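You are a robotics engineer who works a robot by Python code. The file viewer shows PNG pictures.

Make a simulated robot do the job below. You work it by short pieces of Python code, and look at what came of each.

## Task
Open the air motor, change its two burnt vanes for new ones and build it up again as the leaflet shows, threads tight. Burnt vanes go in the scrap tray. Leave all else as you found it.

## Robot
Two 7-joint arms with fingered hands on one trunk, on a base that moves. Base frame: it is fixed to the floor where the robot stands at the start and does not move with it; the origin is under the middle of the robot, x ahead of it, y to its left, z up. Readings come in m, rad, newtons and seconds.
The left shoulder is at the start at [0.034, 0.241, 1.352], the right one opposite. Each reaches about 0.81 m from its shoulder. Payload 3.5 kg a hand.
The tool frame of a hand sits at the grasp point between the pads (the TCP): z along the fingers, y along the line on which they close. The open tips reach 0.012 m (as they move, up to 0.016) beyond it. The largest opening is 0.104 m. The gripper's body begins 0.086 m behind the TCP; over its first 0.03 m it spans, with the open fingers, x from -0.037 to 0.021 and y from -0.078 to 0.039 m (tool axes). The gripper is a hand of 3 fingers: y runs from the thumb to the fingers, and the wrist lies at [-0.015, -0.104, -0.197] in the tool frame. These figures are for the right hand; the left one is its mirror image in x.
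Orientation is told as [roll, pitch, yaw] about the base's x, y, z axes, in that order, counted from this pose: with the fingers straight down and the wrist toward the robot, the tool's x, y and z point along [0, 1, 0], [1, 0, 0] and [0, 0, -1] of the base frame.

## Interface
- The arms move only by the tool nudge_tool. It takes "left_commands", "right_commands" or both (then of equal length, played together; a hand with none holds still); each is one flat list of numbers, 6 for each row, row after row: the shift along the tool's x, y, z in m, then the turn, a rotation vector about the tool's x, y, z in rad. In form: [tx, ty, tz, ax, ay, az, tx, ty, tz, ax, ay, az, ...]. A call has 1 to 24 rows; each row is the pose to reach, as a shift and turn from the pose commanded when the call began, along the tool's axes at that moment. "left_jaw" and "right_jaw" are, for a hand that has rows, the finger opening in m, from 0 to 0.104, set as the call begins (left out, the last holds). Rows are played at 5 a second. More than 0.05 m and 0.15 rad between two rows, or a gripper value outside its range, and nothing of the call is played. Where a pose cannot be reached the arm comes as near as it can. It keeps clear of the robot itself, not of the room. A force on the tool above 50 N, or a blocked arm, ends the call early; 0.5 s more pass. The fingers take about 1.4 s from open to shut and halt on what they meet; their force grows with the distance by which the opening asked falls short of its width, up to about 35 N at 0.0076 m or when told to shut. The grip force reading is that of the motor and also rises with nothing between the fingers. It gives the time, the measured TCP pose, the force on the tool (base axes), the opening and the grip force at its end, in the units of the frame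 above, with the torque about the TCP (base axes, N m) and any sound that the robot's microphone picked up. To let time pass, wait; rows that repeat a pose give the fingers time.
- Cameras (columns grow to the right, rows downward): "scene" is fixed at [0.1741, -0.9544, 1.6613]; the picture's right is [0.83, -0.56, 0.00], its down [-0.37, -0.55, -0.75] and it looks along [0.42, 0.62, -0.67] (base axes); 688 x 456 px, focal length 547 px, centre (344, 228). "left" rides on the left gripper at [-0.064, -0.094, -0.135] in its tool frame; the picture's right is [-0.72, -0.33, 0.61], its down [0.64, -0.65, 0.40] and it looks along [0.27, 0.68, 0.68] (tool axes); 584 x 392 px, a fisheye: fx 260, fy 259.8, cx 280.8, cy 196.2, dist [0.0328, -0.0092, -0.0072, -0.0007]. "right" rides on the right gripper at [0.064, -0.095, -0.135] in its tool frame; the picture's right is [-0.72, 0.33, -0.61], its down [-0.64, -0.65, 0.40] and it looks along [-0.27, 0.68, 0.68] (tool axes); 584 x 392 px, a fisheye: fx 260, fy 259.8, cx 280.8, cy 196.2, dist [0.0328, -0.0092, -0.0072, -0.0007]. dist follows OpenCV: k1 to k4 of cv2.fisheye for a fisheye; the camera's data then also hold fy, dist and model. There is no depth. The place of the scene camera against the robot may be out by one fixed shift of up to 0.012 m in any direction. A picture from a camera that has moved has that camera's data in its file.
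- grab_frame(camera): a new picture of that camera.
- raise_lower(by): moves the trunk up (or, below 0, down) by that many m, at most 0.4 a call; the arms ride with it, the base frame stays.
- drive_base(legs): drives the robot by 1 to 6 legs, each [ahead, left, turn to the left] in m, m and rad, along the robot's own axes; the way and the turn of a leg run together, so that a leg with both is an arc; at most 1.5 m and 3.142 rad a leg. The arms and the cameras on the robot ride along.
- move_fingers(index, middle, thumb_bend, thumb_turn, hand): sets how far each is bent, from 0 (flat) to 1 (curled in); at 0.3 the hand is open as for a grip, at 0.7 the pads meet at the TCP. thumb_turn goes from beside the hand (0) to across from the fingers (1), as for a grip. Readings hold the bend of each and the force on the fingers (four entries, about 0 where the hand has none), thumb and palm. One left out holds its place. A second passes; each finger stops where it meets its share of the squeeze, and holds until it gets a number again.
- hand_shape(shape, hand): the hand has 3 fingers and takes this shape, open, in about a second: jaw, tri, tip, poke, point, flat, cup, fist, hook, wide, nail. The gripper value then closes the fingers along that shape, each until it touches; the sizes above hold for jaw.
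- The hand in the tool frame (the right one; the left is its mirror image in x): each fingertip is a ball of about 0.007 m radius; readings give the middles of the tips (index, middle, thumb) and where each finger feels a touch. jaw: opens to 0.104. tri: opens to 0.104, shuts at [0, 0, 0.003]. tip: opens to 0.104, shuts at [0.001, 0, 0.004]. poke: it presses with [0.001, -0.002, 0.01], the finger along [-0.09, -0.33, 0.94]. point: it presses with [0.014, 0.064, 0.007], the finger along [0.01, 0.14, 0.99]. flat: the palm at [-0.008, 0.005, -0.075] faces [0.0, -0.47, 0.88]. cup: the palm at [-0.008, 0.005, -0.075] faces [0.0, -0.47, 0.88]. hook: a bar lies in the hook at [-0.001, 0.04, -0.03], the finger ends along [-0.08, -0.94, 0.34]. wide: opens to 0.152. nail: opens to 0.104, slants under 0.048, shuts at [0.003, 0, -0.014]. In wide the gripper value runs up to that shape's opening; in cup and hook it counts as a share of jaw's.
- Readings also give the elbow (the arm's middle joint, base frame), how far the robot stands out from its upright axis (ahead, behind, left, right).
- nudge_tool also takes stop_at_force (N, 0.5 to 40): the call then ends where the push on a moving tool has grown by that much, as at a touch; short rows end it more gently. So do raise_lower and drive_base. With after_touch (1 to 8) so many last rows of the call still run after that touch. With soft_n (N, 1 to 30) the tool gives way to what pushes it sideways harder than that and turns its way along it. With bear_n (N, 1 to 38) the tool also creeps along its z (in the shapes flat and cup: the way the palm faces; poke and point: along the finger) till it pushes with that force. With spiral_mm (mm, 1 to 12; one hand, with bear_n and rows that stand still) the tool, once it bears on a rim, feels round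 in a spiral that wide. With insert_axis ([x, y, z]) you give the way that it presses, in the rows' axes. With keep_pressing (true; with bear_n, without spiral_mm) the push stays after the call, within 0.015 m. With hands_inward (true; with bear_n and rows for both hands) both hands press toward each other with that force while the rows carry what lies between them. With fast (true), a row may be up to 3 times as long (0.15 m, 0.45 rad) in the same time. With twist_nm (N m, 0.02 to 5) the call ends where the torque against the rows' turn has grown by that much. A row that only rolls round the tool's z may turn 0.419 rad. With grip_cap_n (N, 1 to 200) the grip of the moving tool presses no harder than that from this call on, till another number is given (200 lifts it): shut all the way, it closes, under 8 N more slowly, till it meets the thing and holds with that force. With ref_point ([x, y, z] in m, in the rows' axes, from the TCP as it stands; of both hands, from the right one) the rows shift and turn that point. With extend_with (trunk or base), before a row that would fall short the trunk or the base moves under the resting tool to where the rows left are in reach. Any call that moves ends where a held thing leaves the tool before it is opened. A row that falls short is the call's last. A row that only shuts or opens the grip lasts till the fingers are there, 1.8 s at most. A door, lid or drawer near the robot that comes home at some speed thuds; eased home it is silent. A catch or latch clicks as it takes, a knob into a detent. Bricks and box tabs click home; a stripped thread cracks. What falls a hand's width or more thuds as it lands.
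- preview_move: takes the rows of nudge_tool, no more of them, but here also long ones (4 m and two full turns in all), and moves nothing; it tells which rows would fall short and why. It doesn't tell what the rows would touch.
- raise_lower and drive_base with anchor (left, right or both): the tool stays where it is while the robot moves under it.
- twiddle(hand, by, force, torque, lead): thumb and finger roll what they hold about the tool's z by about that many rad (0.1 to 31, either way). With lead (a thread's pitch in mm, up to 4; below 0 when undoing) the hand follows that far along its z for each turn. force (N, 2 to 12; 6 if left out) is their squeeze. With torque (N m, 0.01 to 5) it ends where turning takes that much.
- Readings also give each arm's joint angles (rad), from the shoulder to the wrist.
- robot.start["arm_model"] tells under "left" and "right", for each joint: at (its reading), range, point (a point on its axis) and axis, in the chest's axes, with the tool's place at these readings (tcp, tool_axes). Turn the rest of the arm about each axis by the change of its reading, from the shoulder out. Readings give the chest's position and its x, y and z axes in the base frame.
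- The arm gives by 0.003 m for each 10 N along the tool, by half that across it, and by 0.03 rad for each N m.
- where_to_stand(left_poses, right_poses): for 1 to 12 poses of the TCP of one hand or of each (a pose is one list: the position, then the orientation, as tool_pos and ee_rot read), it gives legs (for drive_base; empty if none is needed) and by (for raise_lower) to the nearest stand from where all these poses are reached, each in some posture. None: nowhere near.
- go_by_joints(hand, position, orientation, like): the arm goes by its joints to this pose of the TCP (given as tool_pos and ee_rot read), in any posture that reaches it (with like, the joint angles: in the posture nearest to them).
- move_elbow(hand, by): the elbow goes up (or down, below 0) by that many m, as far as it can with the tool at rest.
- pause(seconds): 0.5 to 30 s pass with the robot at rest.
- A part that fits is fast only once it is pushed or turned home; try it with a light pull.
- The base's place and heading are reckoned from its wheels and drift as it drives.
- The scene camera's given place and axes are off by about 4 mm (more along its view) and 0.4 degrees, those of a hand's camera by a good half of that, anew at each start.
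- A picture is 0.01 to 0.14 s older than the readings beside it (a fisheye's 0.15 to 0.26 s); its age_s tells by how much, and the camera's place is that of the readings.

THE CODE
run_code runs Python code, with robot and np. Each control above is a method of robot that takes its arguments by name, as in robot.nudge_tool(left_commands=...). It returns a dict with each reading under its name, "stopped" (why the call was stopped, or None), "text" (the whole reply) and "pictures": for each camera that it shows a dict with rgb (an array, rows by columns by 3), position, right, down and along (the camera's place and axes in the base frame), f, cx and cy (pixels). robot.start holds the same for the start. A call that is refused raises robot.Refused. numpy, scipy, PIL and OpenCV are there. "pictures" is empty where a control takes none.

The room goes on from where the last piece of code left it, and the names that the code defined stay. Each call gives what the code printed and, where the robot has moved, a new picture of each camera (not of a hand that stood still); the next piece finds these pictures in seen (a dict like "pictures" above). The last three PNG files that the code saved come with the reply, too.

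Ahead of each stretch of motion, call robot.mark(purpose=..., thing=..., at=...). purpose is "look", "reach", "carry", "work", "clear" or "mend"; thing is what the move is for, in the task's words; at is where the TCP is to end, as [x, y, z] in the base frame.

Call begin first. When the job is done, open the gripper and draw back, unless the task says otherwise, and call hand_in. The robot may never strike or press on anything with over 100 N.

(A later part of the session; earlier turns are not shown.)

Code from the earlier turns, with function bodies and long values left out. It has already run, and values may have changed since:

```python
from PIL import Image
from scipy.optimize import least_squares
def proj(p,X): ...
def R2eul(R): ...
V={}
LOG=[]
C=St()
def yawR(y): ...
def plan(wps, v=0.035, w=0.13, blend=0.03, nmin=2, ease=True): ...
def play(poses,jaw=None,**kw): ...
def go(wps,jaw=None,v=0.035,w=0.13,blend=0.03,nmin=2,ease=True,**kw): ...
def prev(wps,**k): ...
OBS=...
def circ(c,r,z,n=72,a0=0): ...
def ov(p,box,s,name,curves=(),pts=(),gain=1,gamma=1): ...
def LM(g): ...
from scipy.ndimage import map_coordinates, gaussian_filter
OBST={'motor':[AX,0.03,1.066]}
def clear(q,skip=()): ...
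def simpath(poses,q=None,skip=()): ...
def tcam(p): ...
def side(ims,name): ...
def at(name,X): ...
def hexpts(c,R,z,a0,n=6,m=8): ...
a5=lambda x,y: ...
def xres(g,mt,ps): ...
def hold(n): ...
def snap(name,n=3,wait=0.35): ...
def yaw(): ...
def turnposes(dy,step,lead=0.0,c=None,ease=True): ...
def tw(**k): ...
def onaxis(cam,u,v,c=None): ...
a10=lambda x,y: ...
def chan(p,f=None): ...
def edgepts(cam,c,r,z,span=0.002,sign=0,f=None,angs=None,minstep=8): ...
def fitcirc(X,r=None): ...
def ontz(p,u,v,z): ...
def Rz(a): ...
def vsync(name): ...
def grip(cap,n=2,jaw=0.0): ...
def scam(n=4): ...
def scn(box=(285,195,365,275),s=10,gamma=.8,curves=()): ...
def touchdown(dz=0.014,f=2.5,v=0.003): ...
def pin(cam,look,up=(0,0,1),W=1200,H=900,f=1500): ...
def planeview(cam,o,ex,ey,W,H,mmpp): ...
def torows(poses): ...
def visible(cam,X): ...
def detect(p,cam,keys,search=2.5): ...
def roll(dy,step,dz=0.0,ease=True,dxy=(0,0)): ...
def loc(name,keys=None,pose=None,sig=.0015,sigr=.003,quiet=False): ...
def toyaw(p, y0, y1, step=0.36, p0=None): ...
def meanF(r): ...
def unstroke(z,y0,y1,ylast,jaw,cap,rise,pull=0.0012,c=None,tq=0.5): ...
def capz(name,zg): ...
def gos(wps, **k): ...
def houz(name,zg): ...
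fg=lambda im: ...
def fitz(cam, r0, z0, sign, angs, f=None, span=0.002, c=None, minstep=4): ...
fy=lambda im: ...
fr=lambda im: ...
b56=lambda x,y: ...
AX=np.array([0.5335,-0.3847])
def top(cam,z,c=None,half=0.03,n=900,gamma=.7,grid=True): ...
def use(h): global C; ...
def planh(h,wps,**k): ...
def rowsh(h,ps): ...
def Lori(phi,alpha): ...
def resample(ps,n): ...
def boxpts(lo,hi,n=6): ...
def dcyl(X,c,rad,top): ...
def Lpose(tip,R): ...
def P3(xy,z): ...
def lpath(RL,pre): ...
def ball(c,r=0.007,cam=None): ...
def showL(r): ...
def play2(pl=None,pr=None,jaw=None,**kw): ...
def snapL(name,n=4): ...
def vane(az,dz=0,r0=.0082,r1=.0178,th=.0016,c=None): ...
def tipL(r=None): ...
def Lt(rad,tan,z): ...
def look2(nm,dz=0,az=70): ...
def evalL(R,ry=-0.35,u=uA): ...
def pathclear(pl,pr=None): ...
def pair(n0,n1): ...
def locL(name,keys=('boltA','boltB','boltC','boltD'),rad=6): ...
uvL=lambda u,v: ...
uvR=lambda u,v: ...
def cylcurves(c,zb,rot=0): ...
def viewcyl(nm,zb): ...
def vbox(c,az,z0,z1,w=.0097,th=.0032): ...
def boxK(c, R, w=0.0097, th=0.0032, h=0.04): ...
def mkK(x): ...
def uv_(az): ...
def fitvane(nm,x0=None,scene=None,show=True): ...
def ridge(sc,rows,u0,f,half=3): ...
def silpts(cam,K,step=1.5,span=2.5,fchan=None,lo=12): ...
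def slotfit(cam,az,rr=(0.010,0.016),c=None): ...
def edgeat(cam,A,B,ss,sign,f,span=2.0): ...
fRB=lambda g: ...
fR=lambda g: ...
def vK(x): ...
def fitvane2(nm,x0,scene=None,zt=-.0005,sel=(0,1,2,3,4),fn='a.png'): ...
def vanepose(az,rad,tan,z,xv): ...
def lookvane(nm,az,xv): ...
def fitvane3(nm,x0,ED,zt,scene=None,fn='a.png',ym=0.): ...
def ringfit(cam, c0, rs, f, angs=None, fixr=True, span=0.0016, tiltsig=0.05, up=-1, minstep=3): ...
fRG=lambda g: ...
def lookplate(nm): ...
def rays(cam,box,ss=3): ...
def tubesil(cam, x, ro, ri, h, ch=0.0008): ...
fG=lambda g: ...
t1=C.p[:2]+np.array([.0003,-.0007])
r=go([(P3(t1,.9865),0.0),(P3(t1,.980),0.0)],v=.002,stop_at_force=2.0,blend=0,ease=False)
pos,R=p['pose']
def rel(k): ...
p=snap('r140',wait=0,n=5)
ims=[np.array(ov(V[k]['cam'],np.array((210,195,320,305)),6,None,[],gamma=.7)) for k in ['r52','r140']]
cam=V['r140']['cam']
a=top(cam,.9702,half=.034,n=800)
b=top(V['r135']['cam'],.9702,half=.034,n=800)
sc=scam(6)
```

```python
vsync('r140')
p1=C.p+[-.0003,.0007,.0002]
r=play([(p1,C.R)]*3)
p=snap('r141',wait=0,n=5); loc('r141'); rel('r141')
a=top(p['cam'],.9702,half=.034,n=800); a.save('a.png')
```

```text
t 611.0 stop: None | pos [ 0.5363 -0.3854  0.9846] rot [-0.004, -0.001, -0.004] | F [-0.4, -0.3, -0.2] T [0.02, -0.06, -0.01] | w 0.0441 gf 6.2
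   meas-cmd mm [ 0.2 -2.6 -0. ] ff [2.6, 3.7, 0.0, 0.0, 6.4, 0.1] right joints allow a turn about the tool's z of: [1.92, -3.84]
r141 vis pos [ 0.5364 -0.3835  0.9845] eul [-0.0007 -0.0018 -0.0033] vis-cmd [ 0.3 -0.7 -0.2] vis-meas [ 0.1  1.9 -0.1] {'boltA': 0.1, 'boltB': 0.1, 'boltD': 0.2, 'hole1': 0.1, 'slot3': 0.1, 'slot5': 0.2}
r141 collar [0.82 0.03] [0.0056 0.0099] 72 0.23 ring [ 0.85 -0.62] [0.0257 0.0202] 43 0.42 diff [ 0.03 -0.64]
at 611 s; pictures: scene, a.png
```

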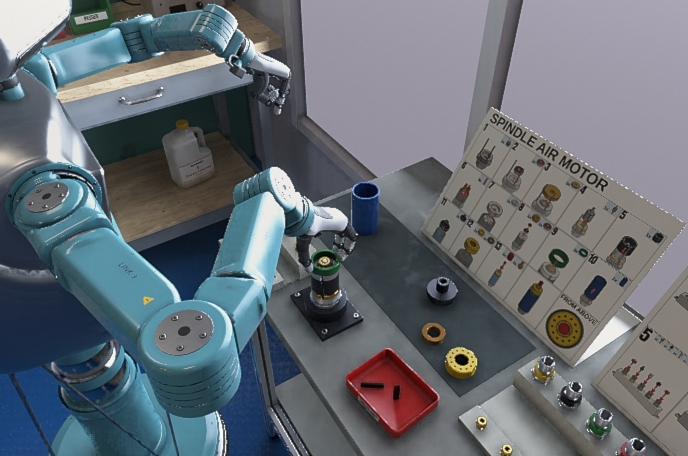

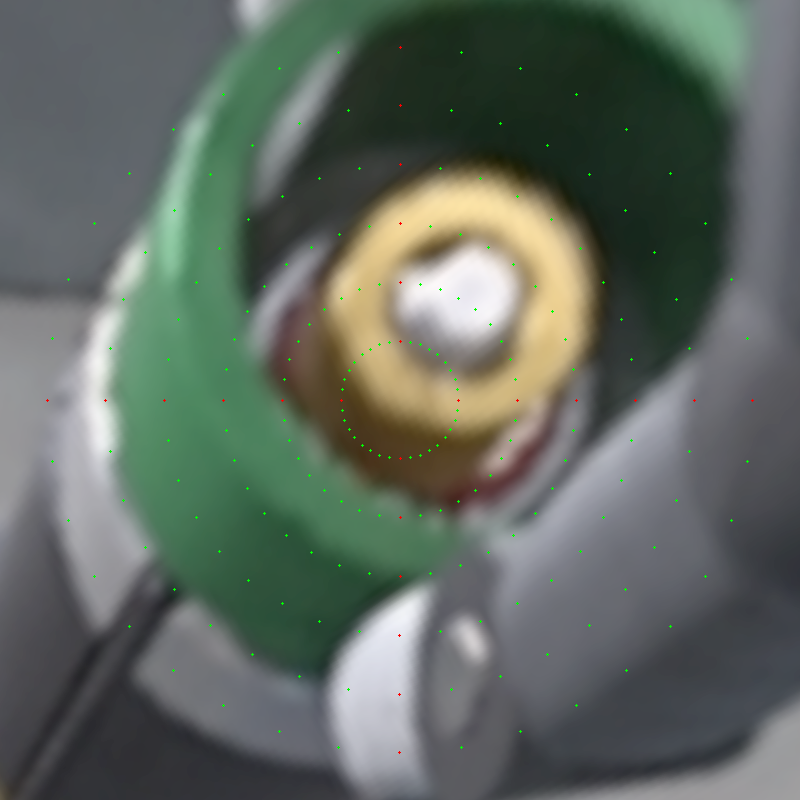

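```python
p1=C.p+[-.0005,.0007,.0002]
r=play([(p1,C.R)]*3)
p=snap('r142',wait=0,n=5); loc('r142'); rel('r142')
a=top(p['cam'],.9702,half=.034,n=800); a.save('a.png')
```

```text
t 611.7 stop: None | pos [ 0.5348 -0.3828  0.9854] rot [-0.004, -0.001, -0.004] | F [0.4, 0.2, 1.5] T [0.0, 0.0, 0.01] | w 0.0441 gf 6.1
   meas-cmd mm [-0.8 -0.7  0.6] ff [2.8, 3.8, 0.0, 0.0, 6.3, 0.0] right joints allow a turn about the tool's z of: [1.92, -3.84]
r142 vis pos [ 0.5355 -0.3826  0.9847] eul [-0.0021 -0.002  -0.0041] vis-cmd [-0.1 -0.5 -0.1] vis-meas [ 0.7  0.2 -0.7] {'boltA': 0.1, 'boltB': 0.1, 'boltD': 0.2, 'hole1': 0.1, 'slot3': 0.1, 'slot5': 0.0}
r142 collar [0.7  0.21] [0.0058 0.0098] 72 0.21 ring [0.07 0.24] [0.0259 0.0203] 43 0.42 diff [-0.63  0.04]
at 612 s; pictures: scene, a.png
```

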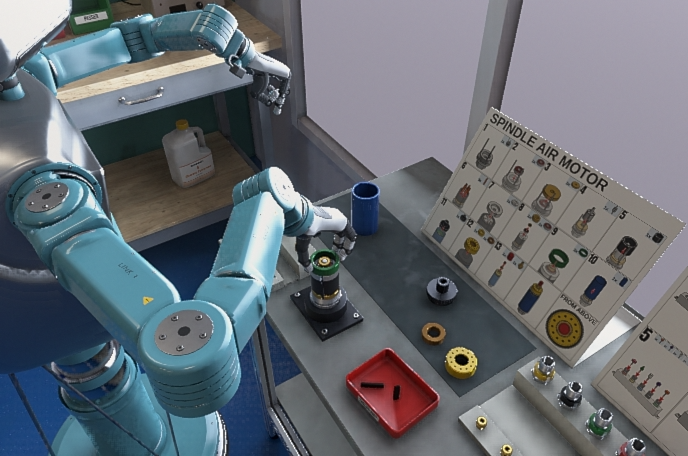

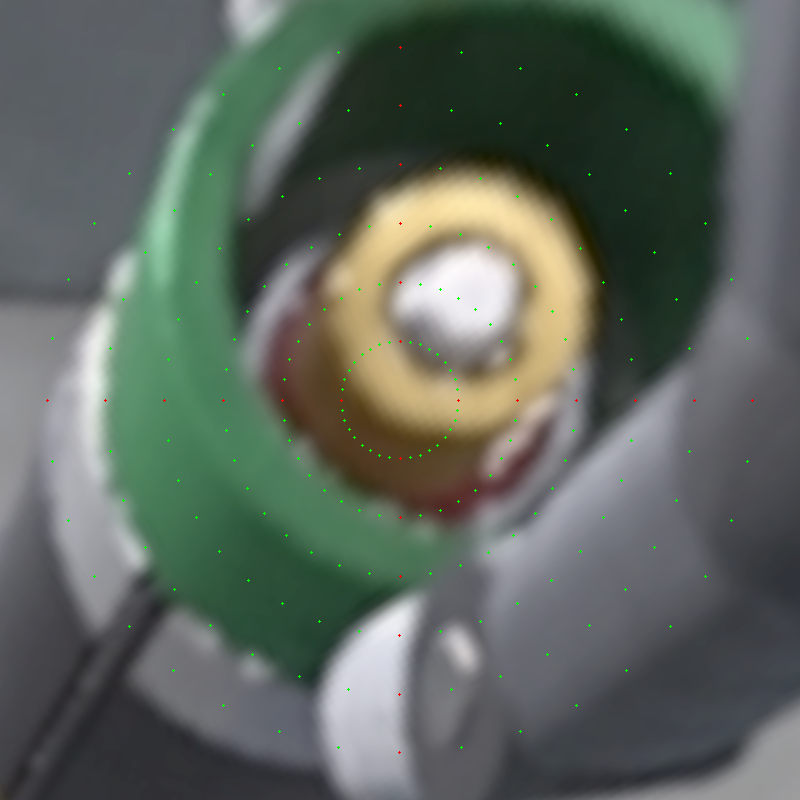

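```python
robot.mark(purpose='clear',thing='green ring',at=[0.555,-0.37,1.025])
ps=hold(3)+plan([(P3(C.p[:2],1.008),0.0),(P3(C.p[:2]+[.018,.012],1.028),0.05)],v=.016,blend=.02); ps+=[ps[-1]]
r=play(ps,jaw=0.074)
p=snap('r143',wait=0,n=5); loc('r143'); rel('r143'); cam=p['cam']
ov(cam,np.array((170,230,290,340)),8,'a.png',[circ(AX,.025,.9702),circ(AX,.010,.9805),circ(AX,.025,.9865),circ(AX,.020,.9865)],gamma=.7)
ims=[]
for k,box in [('r143',(150,30,270,150)),('r135',(140,35,260,155)),('r132',(150,15,270,135))]:
    ims.append(np.array(ov(V[k]['cam'],np.array(box),4.5,None,[circ((.7315,-.2385),.0288,.962),circ((.7315,-.2385),.0288,.853)],gamma=.7)))
Image.fromarray(np.hstack(ims)).save('b.png')
```

```text
t 614.7 stop: None | pos [ 0.553  -0.3706  1.028 ] rot [-0.003, 0.008, 0.052] | F [-0.2, -0.4, -0.1] T [0.01, 0.0, -0.03] | w 0.0746 gf 0.3
   meas-cmd mm [-0.6 -0.5  0. ] ff [0.0, 0.1, 0.0, 0.0, 0.0, 0.0] right joints allow a turn about the tool's z of: [2.094, -3.665]
r143 vis pos [ 0.5527 -0.3711  1.0265] eul [-0.0011  0.0084  0.0461] vis-cmd [-0.9 -1.  -1.5] vis-meas [-0.3 -0.5 -1.5] {'boltA': 0.0, 'boltB': 0.1, 'boltD': 0.2, 'hole1': 0.1, 'slot1': 0.0, 'slot3': 0.1, 'slot5': 0.1}
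r143 collar [1.09 0.59] [0.0054 0.0096] 49 0.21 ring [ 0.42 -0.16] [0.026  0.0205] 45 0.32 diff [-0.67 -0.75]
at 615 s; pictures: scene, right, a.png, b.png
```

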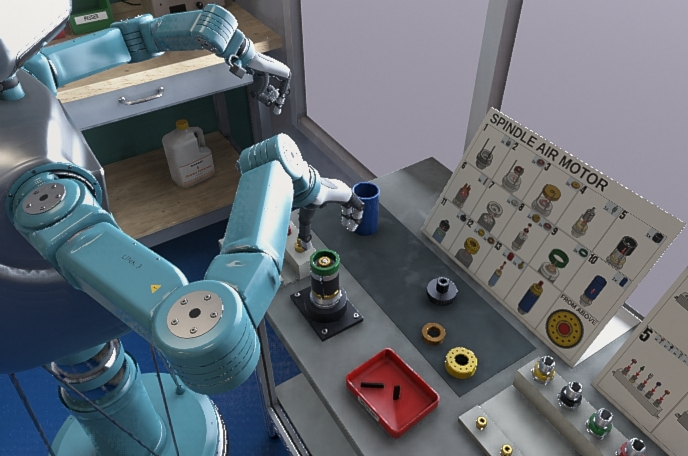

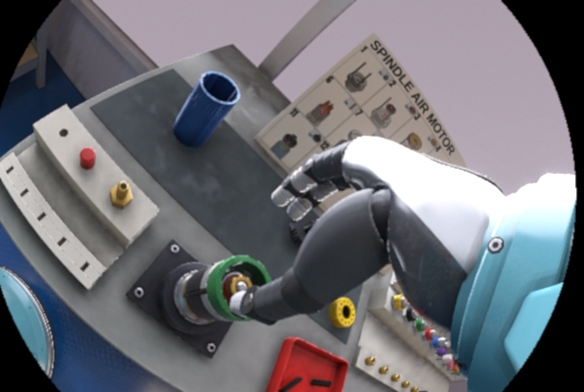

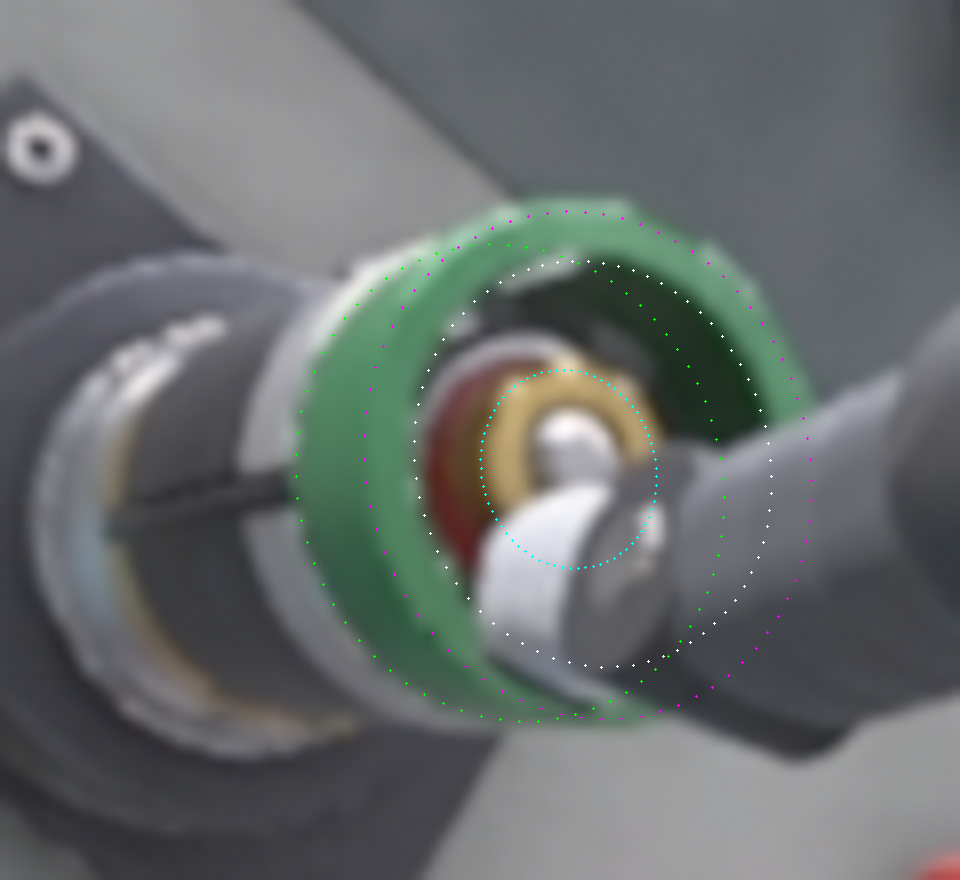

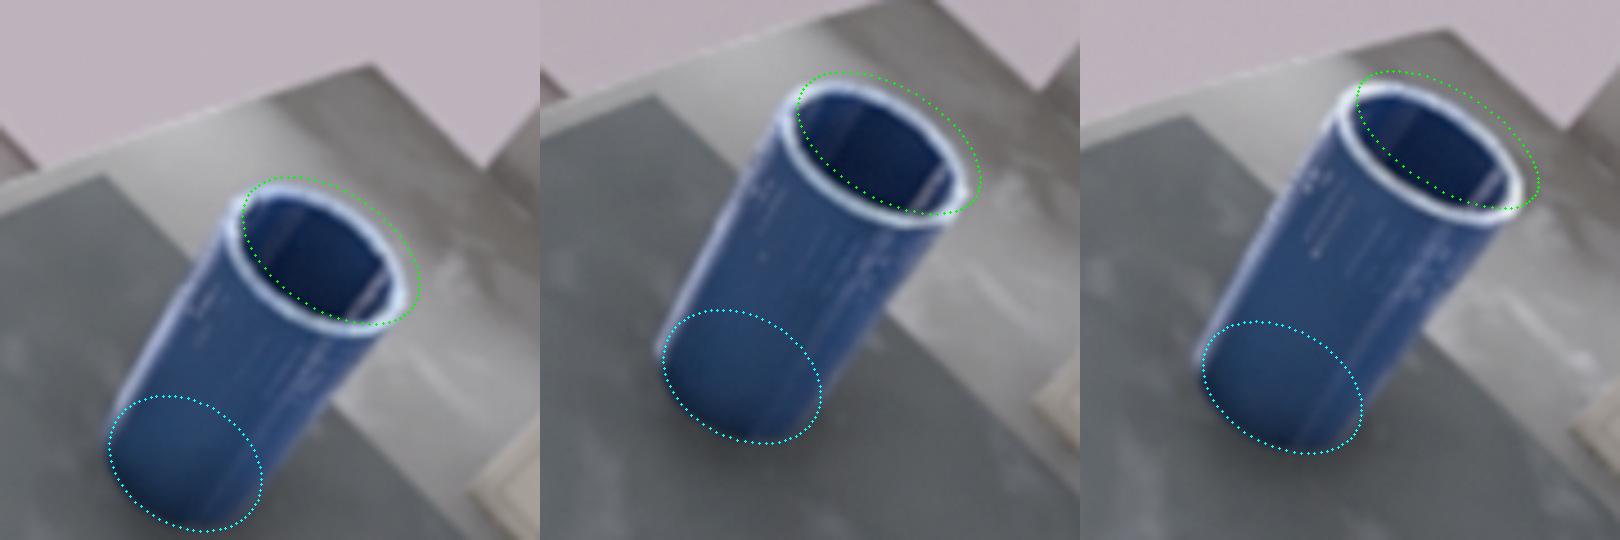

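```python
def ridge(cam,c,r,z,span=.004,angs=np.arange(0,360,12)):
    g=cam['rgb'].astype(float).mean(2); out=[]
    for a in np.radians(angs):
        P=lambda aa:proj(cam,np.array([c[0]+r*np.cos(aa),c[1]+r*np.sin(aa),z]))
        q=P(a); d=P(a+.01)-P(a-.01); nn=np.array([d[1],-d[0]])/np.linalg.norm(d)
        t=np.linspace(-2.5,2.5,41); uv=q+t[:,None]*nn; pr=map_coordinates(g,[uv[:,1],uv[:,0]],order=3); i=pr.argmax()
        if 3<i<37 and pr[i]-max(pr[0],pr[-1])>12: out.append((a,uv[i],nn))
    return out
keys=['r128','r131','r132','r135','r138','r143']
if 'cam' not in V['r131']: loc('r131')
x=np.array([.7315,-.238,.9565,.027])
for it in range(4):
    E=[(k,)+e for k in keys for e in ridge(V[k]['cam'],x[:2],x[3],x[2])]
    res=lambda x:np.array([(proj(V[k]['cam'],np.array([x[0]+x[3]*np.cos(a),x[1]+x[3]*np.sin(a),x[2]]))-q)@nn for k,a,q,nn in E])
    s=least_squares(res,x,loss='soft_l1',f_scale=.3,x_scale=.001); x=s.x
print(x,len(E),np.abs(s.fun).mean())
HC=x[:2].copy(); HT=x[2]
ims=[]
for k,box in [('r143',(150,30,270,150)),('r135',(140,35,260,155)),('r128',(200,10,390,200))]:
    ims.append(np.array(ov(V[k]['cam'],np.array(box),4.5*120/(box[2]-box[0]),None,[circ(HC,.0288,HT),circ(HC,.0288,.853)],gamma=.7).resize((540,540))))
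Image.fromarray(np.hstack(ims)).save('b.png')
for i,(t,p,R,d) in enumerate(LOG):
    if 60<i<110: print(i,t,p.round(4),round(R2eul(R)[2],2),d['right_grip_width'],d['right_grasp_force'],d['right_contact_force'],d['right_ft_torque'],d.get('right_shape'))
```

```text
r131 vis pos [ 0.6532 -0.2701  0.8749] eul [ 0.0045 -0.0033 -0.2987] vis-cmd [-1.9  2.7 -3.6] vis-meas [-1.1  1.3 -1.3] {'boltD': 0.0}
[ 0.7314 -0.2361  0.9556  0.0278] 161 0.29156009560897683
61  [ 0.5332 -0.3847  0.9835] -1.4 0.0734 0.0 [-0.1, 0.0, 0.8] [0.01, -0.02, 0.05] tri
62  [ 0.5332 -0.3847  0.9866] -3.08 0.0469 15.3 [0.0, -1.0, -1.1] [0.0, -0.03, -0.08] tri
63  [ 0.5332 -0.3847  0.9846] -1.4 0.0711 0.0 [1.1, 0.4, 0.7] [0.01, -0.01, 0.02] tri
64  [ 0.5332 -0.3847  0.9892] -3.08 0.0491 14.5 [1.5, -4.6, -6.2] [0.02, -0.02, -0.01] tri
65  [ 0.5332 -0.3847  0.9857] -1.4 0.0735 0.2 [-0.6, -0.2, 0.0] [-0.01, 0.01, 0.02] tri
66  [ 0.5332 -0.3847  0.9903] -3.08 0.0504 14.8 [1.1, -2.4, -7.3] [-0.04, -0.04, -0.06] tri
67  [ 0.5332 -0.3847  0.9868] -1.4 0.0708 0.0 [0.3, 0.6, 1.1] [-0.02, 0.0, 0.02] tri
68  [ 0.5332 -0.3847  0.9914] -3.08 0.0438 15.1 [-0.4, 0.8, -1.1] [-0.01, 0.11, 0.04] tri
69  [ 0.5322 -0.3843  1.0028] -3.08 0.0427 11.9 [0.1, 3.5, 2.3] [-0.02, 0.07, -0.01] tri
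70  [ 0.5322 -0.3828  1.0428] -3.08 0.0424 12.2 [-0.1, -0.2, -1.2] [0.02, 0.03, -0.01] tri
71  [ 0.5322 -0.3828  1.1008] -3.08 0.0423 12.3 [0.1, 0.4, -2.2] [-0.02, 0.02, 0.01] tri
72  [ 0.755 -0.235  0.955] 0.3 0.0422 12.3 [-0.4, 1.0, -1.4] [0.01, 0.01, -0.02] tri
73  [ 0.755 -0.235  0.937] 0.3 0.0422 12.1 [-0.3, -0.4, -2.4] [-0.02, 0.0, 0.04] tri
74  [ 0.736  -0.2387  0.9472] 0.3 0.0431 11.9 [-0.2, -0.4, 0.2] [0.01, 0.04, 0.0] tri
75  [ 0.736  -0.2387  0.9472] 0.3 0.0766 0.0 [-0.3, 0.3, 0.4] [0.02, 0.01, 0.0] tri
76  [ 0.5332 -0.3847  1.015 ] 0.4 0.0681 0.0 [0.1, 0.2, -0.5] [0.01, 0.03, 0.02] tri
77  [ 0.5318 -0.3862  1.0141] 0.41 0.0681 0.0 [0.7, -1.1, 0.0] [0.03, 0.02, 0.0] tri
78  [ 0.5352 -0.3838  0.9835] 0.4 0.0681 0.1 [-0.2, -0.1, 0.0] [0.0, -0.01, 0.01] tri
79  [ 0.5352 -0.3838  0.9835] 0.4 0.0453 5.7 [0.3, 0.8, -0.4] [-0.01, 0.03, -0.01] tri
80  [ 0.5352 -0.3838  1.0115] 0.4 0.0445 6.2 [0.8, 0.4, -0.1] [0.0, 0.0, -0.01] tri
81  [ 0.74  -0.4    0.873] 0.0 0.0445 5.8 [0.2, 0.5, -1.1] [0.0, 0.03, 0.01] tri
82  [ 0.7417 -0.3998  0.8649] 0.0 0.0443 5.9 [-0.3, 0.0, 0.5] [-0.04, 0.03, 0.02] tri
83  [ 0.7417 -0.3998  0.8999] 0.0 0.0681 0.1 [0.0, -0.2, -1.3] [0.01, 0.03, 0.0] tri
84  [ 0.5332 -0.3847  1.01  ] -0.25 0.068 0.0 [0.6, -0.2, 0.0] [0.01, 0.02, -0.01] tri
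85  [ 0.5332 -0.3847  1.01  ] -0.25 0.1006 0.1 [0.5, -0.4, 0.2] [-0.01, 0.0, -0.01] tip
86  [ 0.5335 -0.3847  0.9845] -1.4 0.0332 0.0 [0.2, -0.2, 0.8] [-0.01, 0.03, 0.03] tip
87  [ 0.5335 -0.3847  0.9818] -1.4 0.0332 0.0 [-0.1, 0.6, 0.8] [0.01, 0.01, 0.02] tip
88  [ 0.5335 -0.3847  0.9818] -1.4 0.0182 12.0 [-0.5, 0.8, 2.2] [0.0, -0.02, 0.01] tip
89  [ 0.5335 -0.3847  0.9878] -1.4 0.0181 14.0 [-0.8, 1.0, -0.4] [0.0, 0.03, 0.0] tip
90  [ 0.5335 -0.3852  0.9998] -1.4 0.0158 7.9 [0.6, 0.5, 0.5] [0.0, 0.03, -0.01] tip
91  [ 0.655 -0.27   0.872] 0.3 0.0171 7.6 [-0.9, 0.0, -0.3] [-0.02, 0.03, -0.02] tip
92  [ 0.6558 -0.2701  0.8651] 0.3 0.0166 8.1 [0.6, 0.6, 0.6] [0.02, 0.03, -0.02] tip
93  [ 0.6518 -0.2721  0.9001] 0.29 0.0332 0.0 [-1.0, 0.3, 0.2] [0.02, 0.04, -0.03] tip
94  [ 0.5335 -0.3847  1.005 ] 0.0 0.0331 0.1 [-0.4, 0.3, -0.3] [0.01, -0.04, 0.01] tip
95  [ 0.5335 -0.3847  1.005 ] 0.0 0.0957 0.0 [0.0, -0.6, -0.7] [0.03, -0.02, 0.04] tri
96  [ 0.5335 -0.3847  0.9675] 0.0 0.0655 0.2 [0.2, -0.6, -0.9] [0.0, 0.03, -0.01] tri
97  [ 0.5335 -0.3847  0.9675] 0.0 0.042 14.3 [0.6, -0.2, -0.1] [0.01, -0.04, 0.0] tri
98  [ 0.5335 -0.3847  1.0005] 0.0 0.0409 14.4 [0.8, 0.1, -0.7] [0.03, -0.02, -0.01] tri
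99  [ 0.675 -0.335  0.871] 0.0 0.0406 14.1 [0.3, 0.6, -0.9] [0.0, 0.0, -0.03] tri
100  [ 0.6738 -0.3357  0.8635] -0.0 0.0404 13.7 [-0.2, -0.2, -0.4] [0.03, -0.01, 0.0] tri
101  [ 0.6738 -0.3357  0.8985] -0.0 0.0667 0.1 [0.3, 0.0, -0.5] [0.0, 0.01, 0.02] tri
102  [ 0.5335 -0.3847  0.985 ] 0.0 0.07 0.1 [0.4, 0.8, -0.2] [0.01, -0.02, 0.0] tri
103  [ 0.5335 -0.3847  0.947 ] 0.0 0.07 0.1 [0.0, 0.6, 0.5] [-0.02, 0.0, -0.01] tri
104  [ 0.5335 -0.3847  0.947 ] 0.0 0.0435 11.8 [-0.9, -0.2, -0.1] [-0.01, -0.03, -0.02] tri
105  [ 0.5335 -0.3847  0.969 ] 0.0 0.0428 12.2 [-0.4, -0.5, -2.7] [0.03, 0.01, -0.02] tri
106  [ 0.5335 -0.3847  1.025 ] 0.0 0.0427 12.3 [-0.3, -0.2, -2.4] [-0.03, 0.01, 0.02] tri
107  [ 0.66  -0.465  0.889] 0.6 0.0429 11.8 [0.3, -0.6, -2.3] [0.03, 0.02, 0.03] tri
108  [ 0.661  -0.4653  0.8796] 0.6 0.043 12.2 [0.7, -1.4, -0.5] [0.05, -0.01, -0.04] tri
109  [ 0.661  -0.4653  0.9246] 0.6 0.0645 0.1 [0.1, -0.5, -0.7] [-0.02, 0.0, -0.01] tri
at 615 s; pictures: b.png
```

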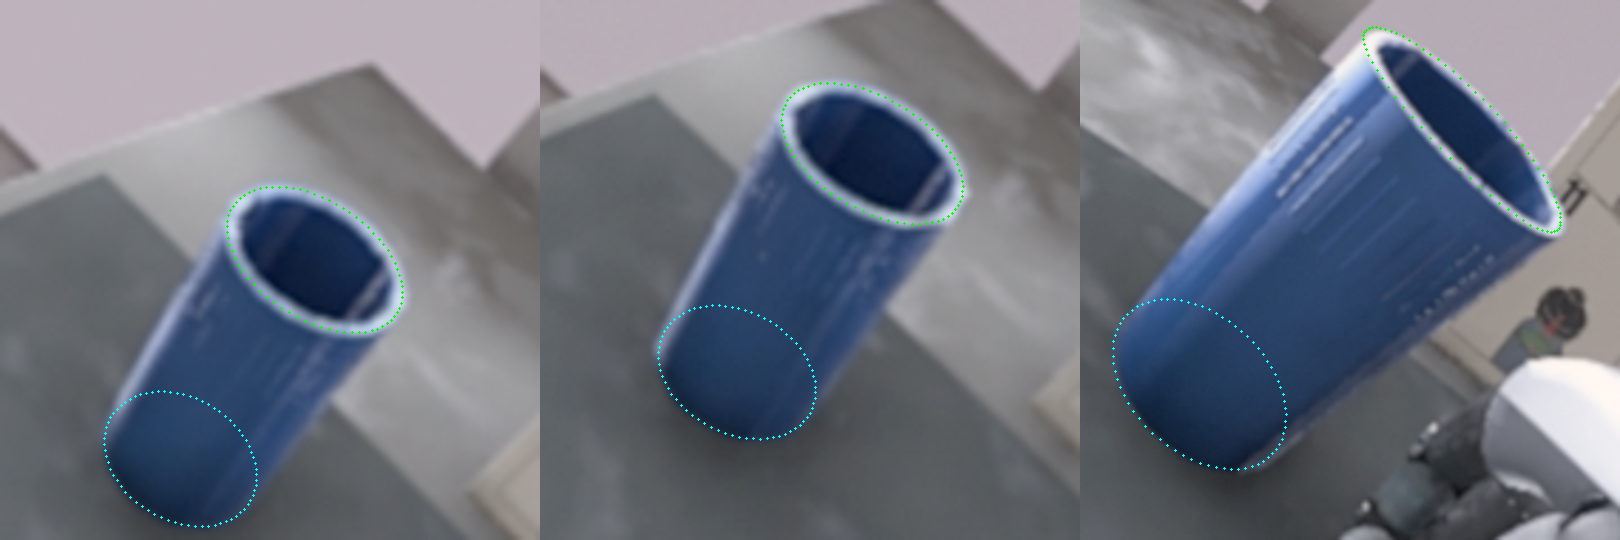

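```python
for i,(t,p,R,d) in enumerate(LOG):
    if 38<i<62: print(i,t,p.round(4),round(R2eul(R)[2],2),d['right_grip_width'],d['right_grasp_force'],d['right_contact_force'],d['right_ft_torque'],d.get('right_shape'))
for k in V:
    if 'pose' in V[k] and k[0]=='r' and 28<=int(''.join(ch for ch in k[1:] if ch.isdigit()) or 0)<=50: print(k,V[k]['pose'][0],round(R2eul(V[k]['pose'][1])[2],2),len(OBS.get(k,{})))
```

```text
39  [ 0.5332 -0.3855  1.0111] -1.32 0.0461 25.3 [-0.2, -0.3, -0.8] [0.03, -0.03, -0.21] tri
40  [ 0.5332 -0.3855  1.0111] -1.07 0.0452 25.1 [4.0, 1.7, 0.1] [-0.02, -0.06, -0.13] tri
41  [ 0.5337 -0.3855  1.0123] -3.05 0.0476 17.9 [-3.4, -0.3, 1.9] [-0.01, 0.02, -0.04] tri
42  [ 0.5332 -0.3847  1.0125] -1.41 0.0722 0.1 [0.8, 0.4, 0.3] [-0.02, -0.02, -0.04] tri
43  [ 0.5332 -0.3847  1.0152] -3.09 0.0485 14.6 [-2.5, -3.4, -0.8] [-0.02, 0.08, 0.02] tri
44  [ 0.5332 -0.3847  1.0135] -1.41 0.0729 0.1 [0.0, 0.3, 0.1] [-0.01, -0.04, -0.01] tri
45  [ 0.5332 -0.3847  1.0176] -3.09 0.0482 14.6 [-3.5, -2.8, -5.2] [0.0, 0.06, -0.03] tri
46  [ 0.5332 -0.3847  1.0146] -1.41 0.073 0.0 [0.8, 0.0, 1.1] [-0.02, -0.01, 0.03] tri
47  [ 0.5332 -0.3847  1.0187] -3.09 0.0487 14.8 [-1.3, -2.3, -4.2] [0.0, -0.07, -0.02] tri
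48  [ 0.5332 -0.3847  1.0157] -1.41 0.0729 0.0 [0.4, 0.0, 0.1] [0.0, 0.01, 0.02] tri
49  [ 0.5332 -0.3847  1.0198] -3.09 0.0485 14.8 [-0.7, -0.6, -1.0] [-0.01, 0.01, -0.01] tri
50  [ 0.5332 -0.3847  1.0498] -3.09 0.0485 15.3 [-0.6, -0.4, -1.4] [0.01, -0.01, -0.02] tri
51  [ 0.735  -0.485   0.9171] -0.1 0.0485 15.2 [0.3, -0.2, -0.9] [-0.02, -0.04, 0.02] tri
52  [ 0.735 -0.485  0.883] -0.1 0.0482 15.1 [-0.4, 0.2, -0.8] [-0.01, 0.03, -0.03] tri
53  [ 0.735  -0.4847  0.875 ] -0.1 0.0482 15.0 [-0.2, -0.1, 0.2] [-0.04, -0.06, 0.01] tri
54  [ 0.735  -0.4847  0.915 ] -0.1 0.0757 0.1 [0.1, 0.3, -0.9] [-0.04, -0.03, 0.04] tri
55  [ 0.5332 -0.3847  1.02  ] -1.4 0.0757 0.0 [-0.5, -0.7, 0.5] [-0.01, 0.0, 0.03] tri
56  [ 0.5332 -0.3847  0.982 ] -1.4 0.0757 0.1 [0.0, 0.4, -0.5] [-0.02, 0.0, 0.02] tri
57  [ 0.5332 -0.3847  0.982 ] -1.4 0.0463 28.0 [-1.2, -1.4, 0.3] [0.06, 0.02, 0.01] tri
58  [ 0.5324 -0.3861  0.9824] -1.29 0.0421 28.0 [0.1, -1.1, -0.2] [0.0, -0.02, -0.22] tri
59  [ 0.5324 -0.3861  0.9824] -0.99 0.0416 27.7 [2.7, -0.3, 2.3] [0.0, -0.02, -0.14] tri
60  [ 0.5329 -0.3854  0.9836] -3.08 0.0463 14.9 [-1.0, -0.8, 0.1] [-0.03, -0.08, -0.03] tri
61  [ 0.5332 -0.3847  0.9835] -1.4 0.0734 0.0 [-0.1, 0.0, 0.8] [0.01, -0.02, 0.05] tri
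r28 [ 0.5337 -0.3847  1.0219] 0.2 7
r29 [ 0.5342 -0.3847  1.053 ] 0.2 7
r32 [ 0.5342 -0.3853  1.0302] -1.4 3
r33 [ 0.5339 -0.3845  1.0107] -1.4 3
r34 [ 0.5335 -0.3839  1.0111] -1.09 3
r35 [ 0.5354 -0.3858  1.0115] -3.05 1
r36 [ 0.5331 -0.3848  1.0145] -3.09 5
r37 [ 0.5336 -0.384   1.0155] -3.09 4
r39 [ 0.5333 -0.3834  1.0494] -3.08 5
r42 [ 0.535  -0.3845  1.0202] -1.4 3
r43 [ 0.5322 -0.3843  0.9828] -1.01 2
r44 [ 0.5319 -0.3837  0.9838] -3.07 5
r46 [ 0.5322 -0.3839  1.0016] -3.08 5
r47 [ 0.5312 -0.3831  1.041 ] -3.08 5
r48 [ 0.5326 -0.3828  1.0982] -3.08 6
at 615 s; pictures: none, as the robot has not moved
```

```python
ims=[]
for k in ['r42','r44','r47','r48']:
    cam=V[k]['cam']
    ims.append(np.array(ov(cam,np.array((140,170,340,350)),4,None,[circ(AX,.0288,.9995),circ(AX,.0288,.890),circ(AX,.0288,.897),circ(AX,.0288,.9925)],gamma=.7)))
Image.fromarray(np.vstack([np.hstack(ims[:2]),np.hstack(ims[2:])])).save('a.png')
for k in ['r39','r42']:
    x=np.array([AX[0],AX[1],.9995,.0278])
    for it in range(4):
        E=[(k,)+e for e in ridge(V[k]['cam'],x[:2],x[3],x[2])]
        res=lambda y:np.array([(proj(V[k]['cam'],np.array([AX[0]+y[1]*np.cos(a),AX[1]+y[1]*np.sin(a),y[0]]))-q)@nn for k,a,q,nn in E])
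        s=least_squares(res,x[2:],loss='soft_l1',f_scale=.3,x_scale=.001); x[2:]=s.x
    print(k,x,len(E))
```

```text
r39 [ 0.5335 -0.3847  0.9995  0.0278] 0
r42 [ 0.5335 -0.3847  0.9995  0.0278] 0
at 615 s; pictures: a.png
```

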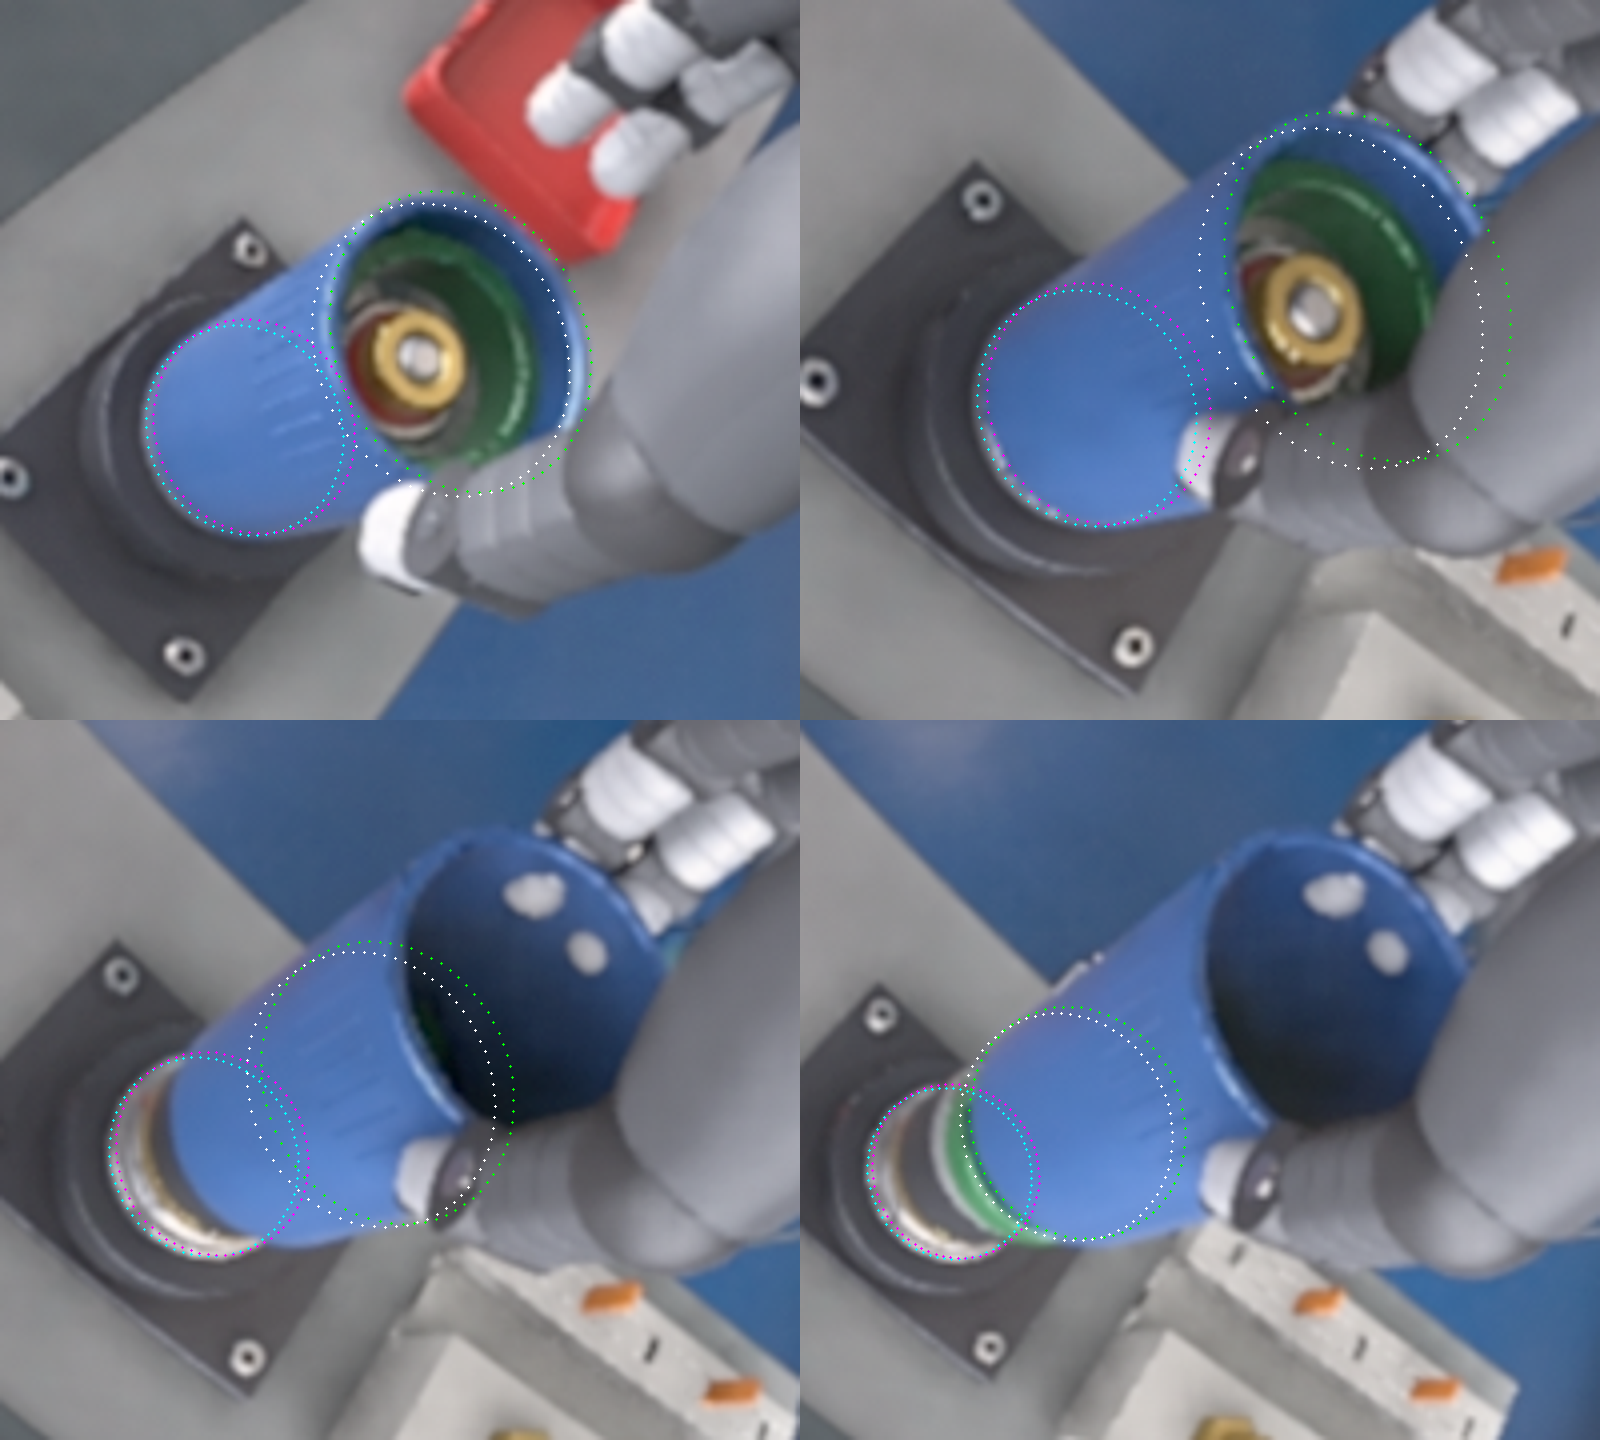

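```python
OBST['motor']=[AX,.026,.987]; OBST['housing']=[HC,.029,.956]
for yp in (0.3,0.6,0.9):
    wp=[(P3((C.p[:2]+HC)/2,1.025),yp/2),(P3(HC,.995),yp),(P3(HC,.942),yp),(P3(HC,1.02),yp),(P3((HC+AX)/2,1.10),(yp+3.1)/2),(P3(AX,1.10),3.1),(P3(AX,.987),3.1)]
    print(yp,simpath(plan(wp),skip=('housing',)))
    r=prev(wp)
```

```text
0.3 (array([ 1.9201,  0.8651, -1.8842,  1.5212,  2.1224, -1.9291, -2.4291]), np.float64(0.030585206798464153), (np.float64(0.041), 'motor', 14))
36 rows: every row is in reach
right fingertips at the last pose, as now bent (base frame): [[0.489, -0.393, 0.983], [0.49, -0.375, 0.983], [0.578, -0.387, 0.984]]
0.6 (array([ 1.9196,  0.8652, -1.8836,  1.5212,  2.1221, -1.9294, -2.4289]), np.float64(0.030797948534237892), (np.float64(0.041), 'motor', 14))
34 rows: every row is in reach
right fingertips at the last pose, as now bent (base frame): [[0.489, -0.393, 0.983], [0.49, -0.375, 0.983], [0.578, -0.387, 0.984]]
0.9 (array([ 1.9194,  0.8652, -1.8833,  1.5212,  2.122 , -1.9295, -2.4289]), np.float64(0.030930419730372277), (np.float64(0.041), 'motor', 14))
32 rows: every row is in reach
right fingertips at the last pose, as now bent (base frame): [[0.489, -0.393, 0.983], [0.49, -0.375, 0.983], [0.578, -0.387, 0.984]]
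at 615 s; pictures: scene
```

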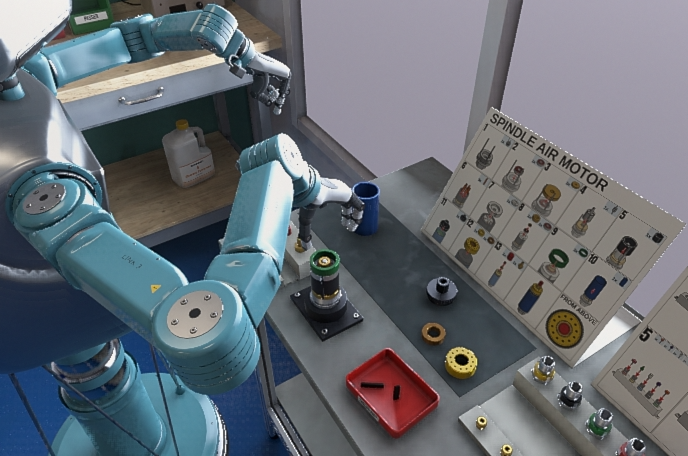

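```python
yp=0.6; th=HC+(yawR(yp)@np.array([0,0.0005,0]))[:2]
robot.mark(purpose='reach',thing='blue housing',at=[float(th[0]),float(th[1]),0.942])
wp=[(P3((C.p[:2]+th)/2,1.025),yp/2),(P3(th-[.005,.004],1.005),yp),(P3(th,.978),yp)]
r=gos(wp,jaw=0.08)
p=snap('r144',wait=0); loc('r144'); pos,R=p['pose']; cam=p['cam']
fB=lambda g:g[...,2]-g[...,0]
x,n,e=ringfit(cam,np.r_[HC,HT],[(.029,-1)],fB,fixr=False,tiltsig=.002,span=.003); print(x,n,e,'tool',R.T@(x[:3]-pos))
ov(cam,np.array((170,170,350,340)),5,'a.png',[circ(HC,.0288,HT),circ(HC,.0255,HT),circ(HC,.0288,.853)],gamma=.7)
```

```text
t 616.9 stop: None | pos [ 0.7325 -0.2371  0.9776] rot [0.005, 0.003, 0.6] | F [-0.1, -0.2, -0.3] T [0.0, 0.0, -0.01] | w 0.0807 gf 0.1
   meas-cmd mm [ 0.7 -1.3 -0.4] ff [0.0, 0.0, 0.0, 0.0, 0.0, 0.1] right joints allow a turn about the tool's z of: [2.269, -1.047]
r144 vis pos [ 0.7316 -0.2374  0.9777] eul [0.0052 0.0033 0.6005] vis-cmd [-0.2 -1.5 -0.3] vis-meas [-0.9 -0.3  0.1] {'hole1': 0.0}
[ 0.731  -0.2352  0.9556 -0.0012 -0.0019  0.0293] 36 0.45 tool [0.002  0.0008 0.0221]
at 617 s; pictures: scene, right, a.png
```

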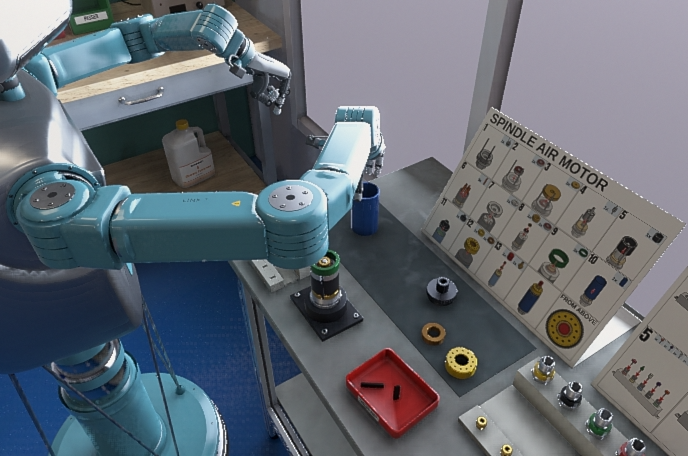

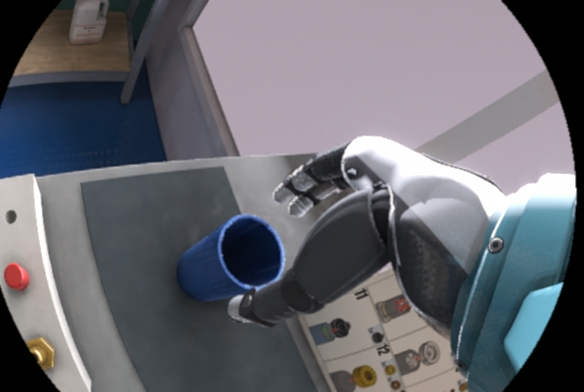

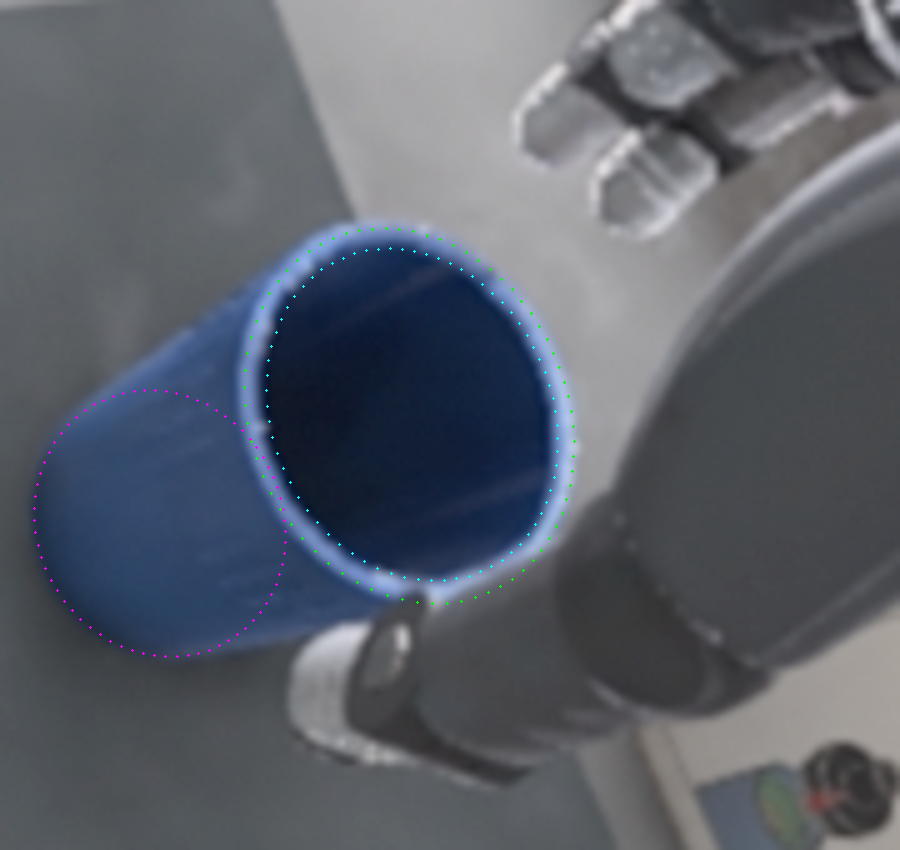

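```python
vsync('r144')
t1=C.p+yawR(yp)@np.array([.0016,.0009,0])
r=gos([(P3(t1,.942),yp)],v=.012)
p=snap('r145',wait=0); tc=tcam(p); zt=r['right_tool_pos'][2]-HT
x,n,e=ringfit(tc,np.r_[0,0,zt],[(.0293,-1),(.026,1)],fB,fixr=False,tiltsig=.002,span=.003); print(x,n,e)
ov(tc,np.array((180,150,360,320)),5,'a.png',[circ(x,.0288,zt),circ(x,.0255,zt),circ(x,.0288,zt+.1026)],gamma=.7)
```

```text
t 618.4 stop: None | pos [ 0.7303 -0.2352  0.9413] rot [-0.001, 0.001, 0.6] | F [0.0, -0.6, 0.6] T [0.0, 0.01, 0.02] | w 0.0807 gf 0.1
   meas-cmd mm [-1.2  0.3 -0.7] ff [0.0, 0.0, 0.1, 0.0, 0.1, 0.0] right joints allow a turn about the tool's z of: [2.269, -1.047]
[-0.0007  0.0001 -0.0143  0.0006 -0.      0.029   0.0258] 46 0.44
at 618 s; pictures: scene, right, a.png
```

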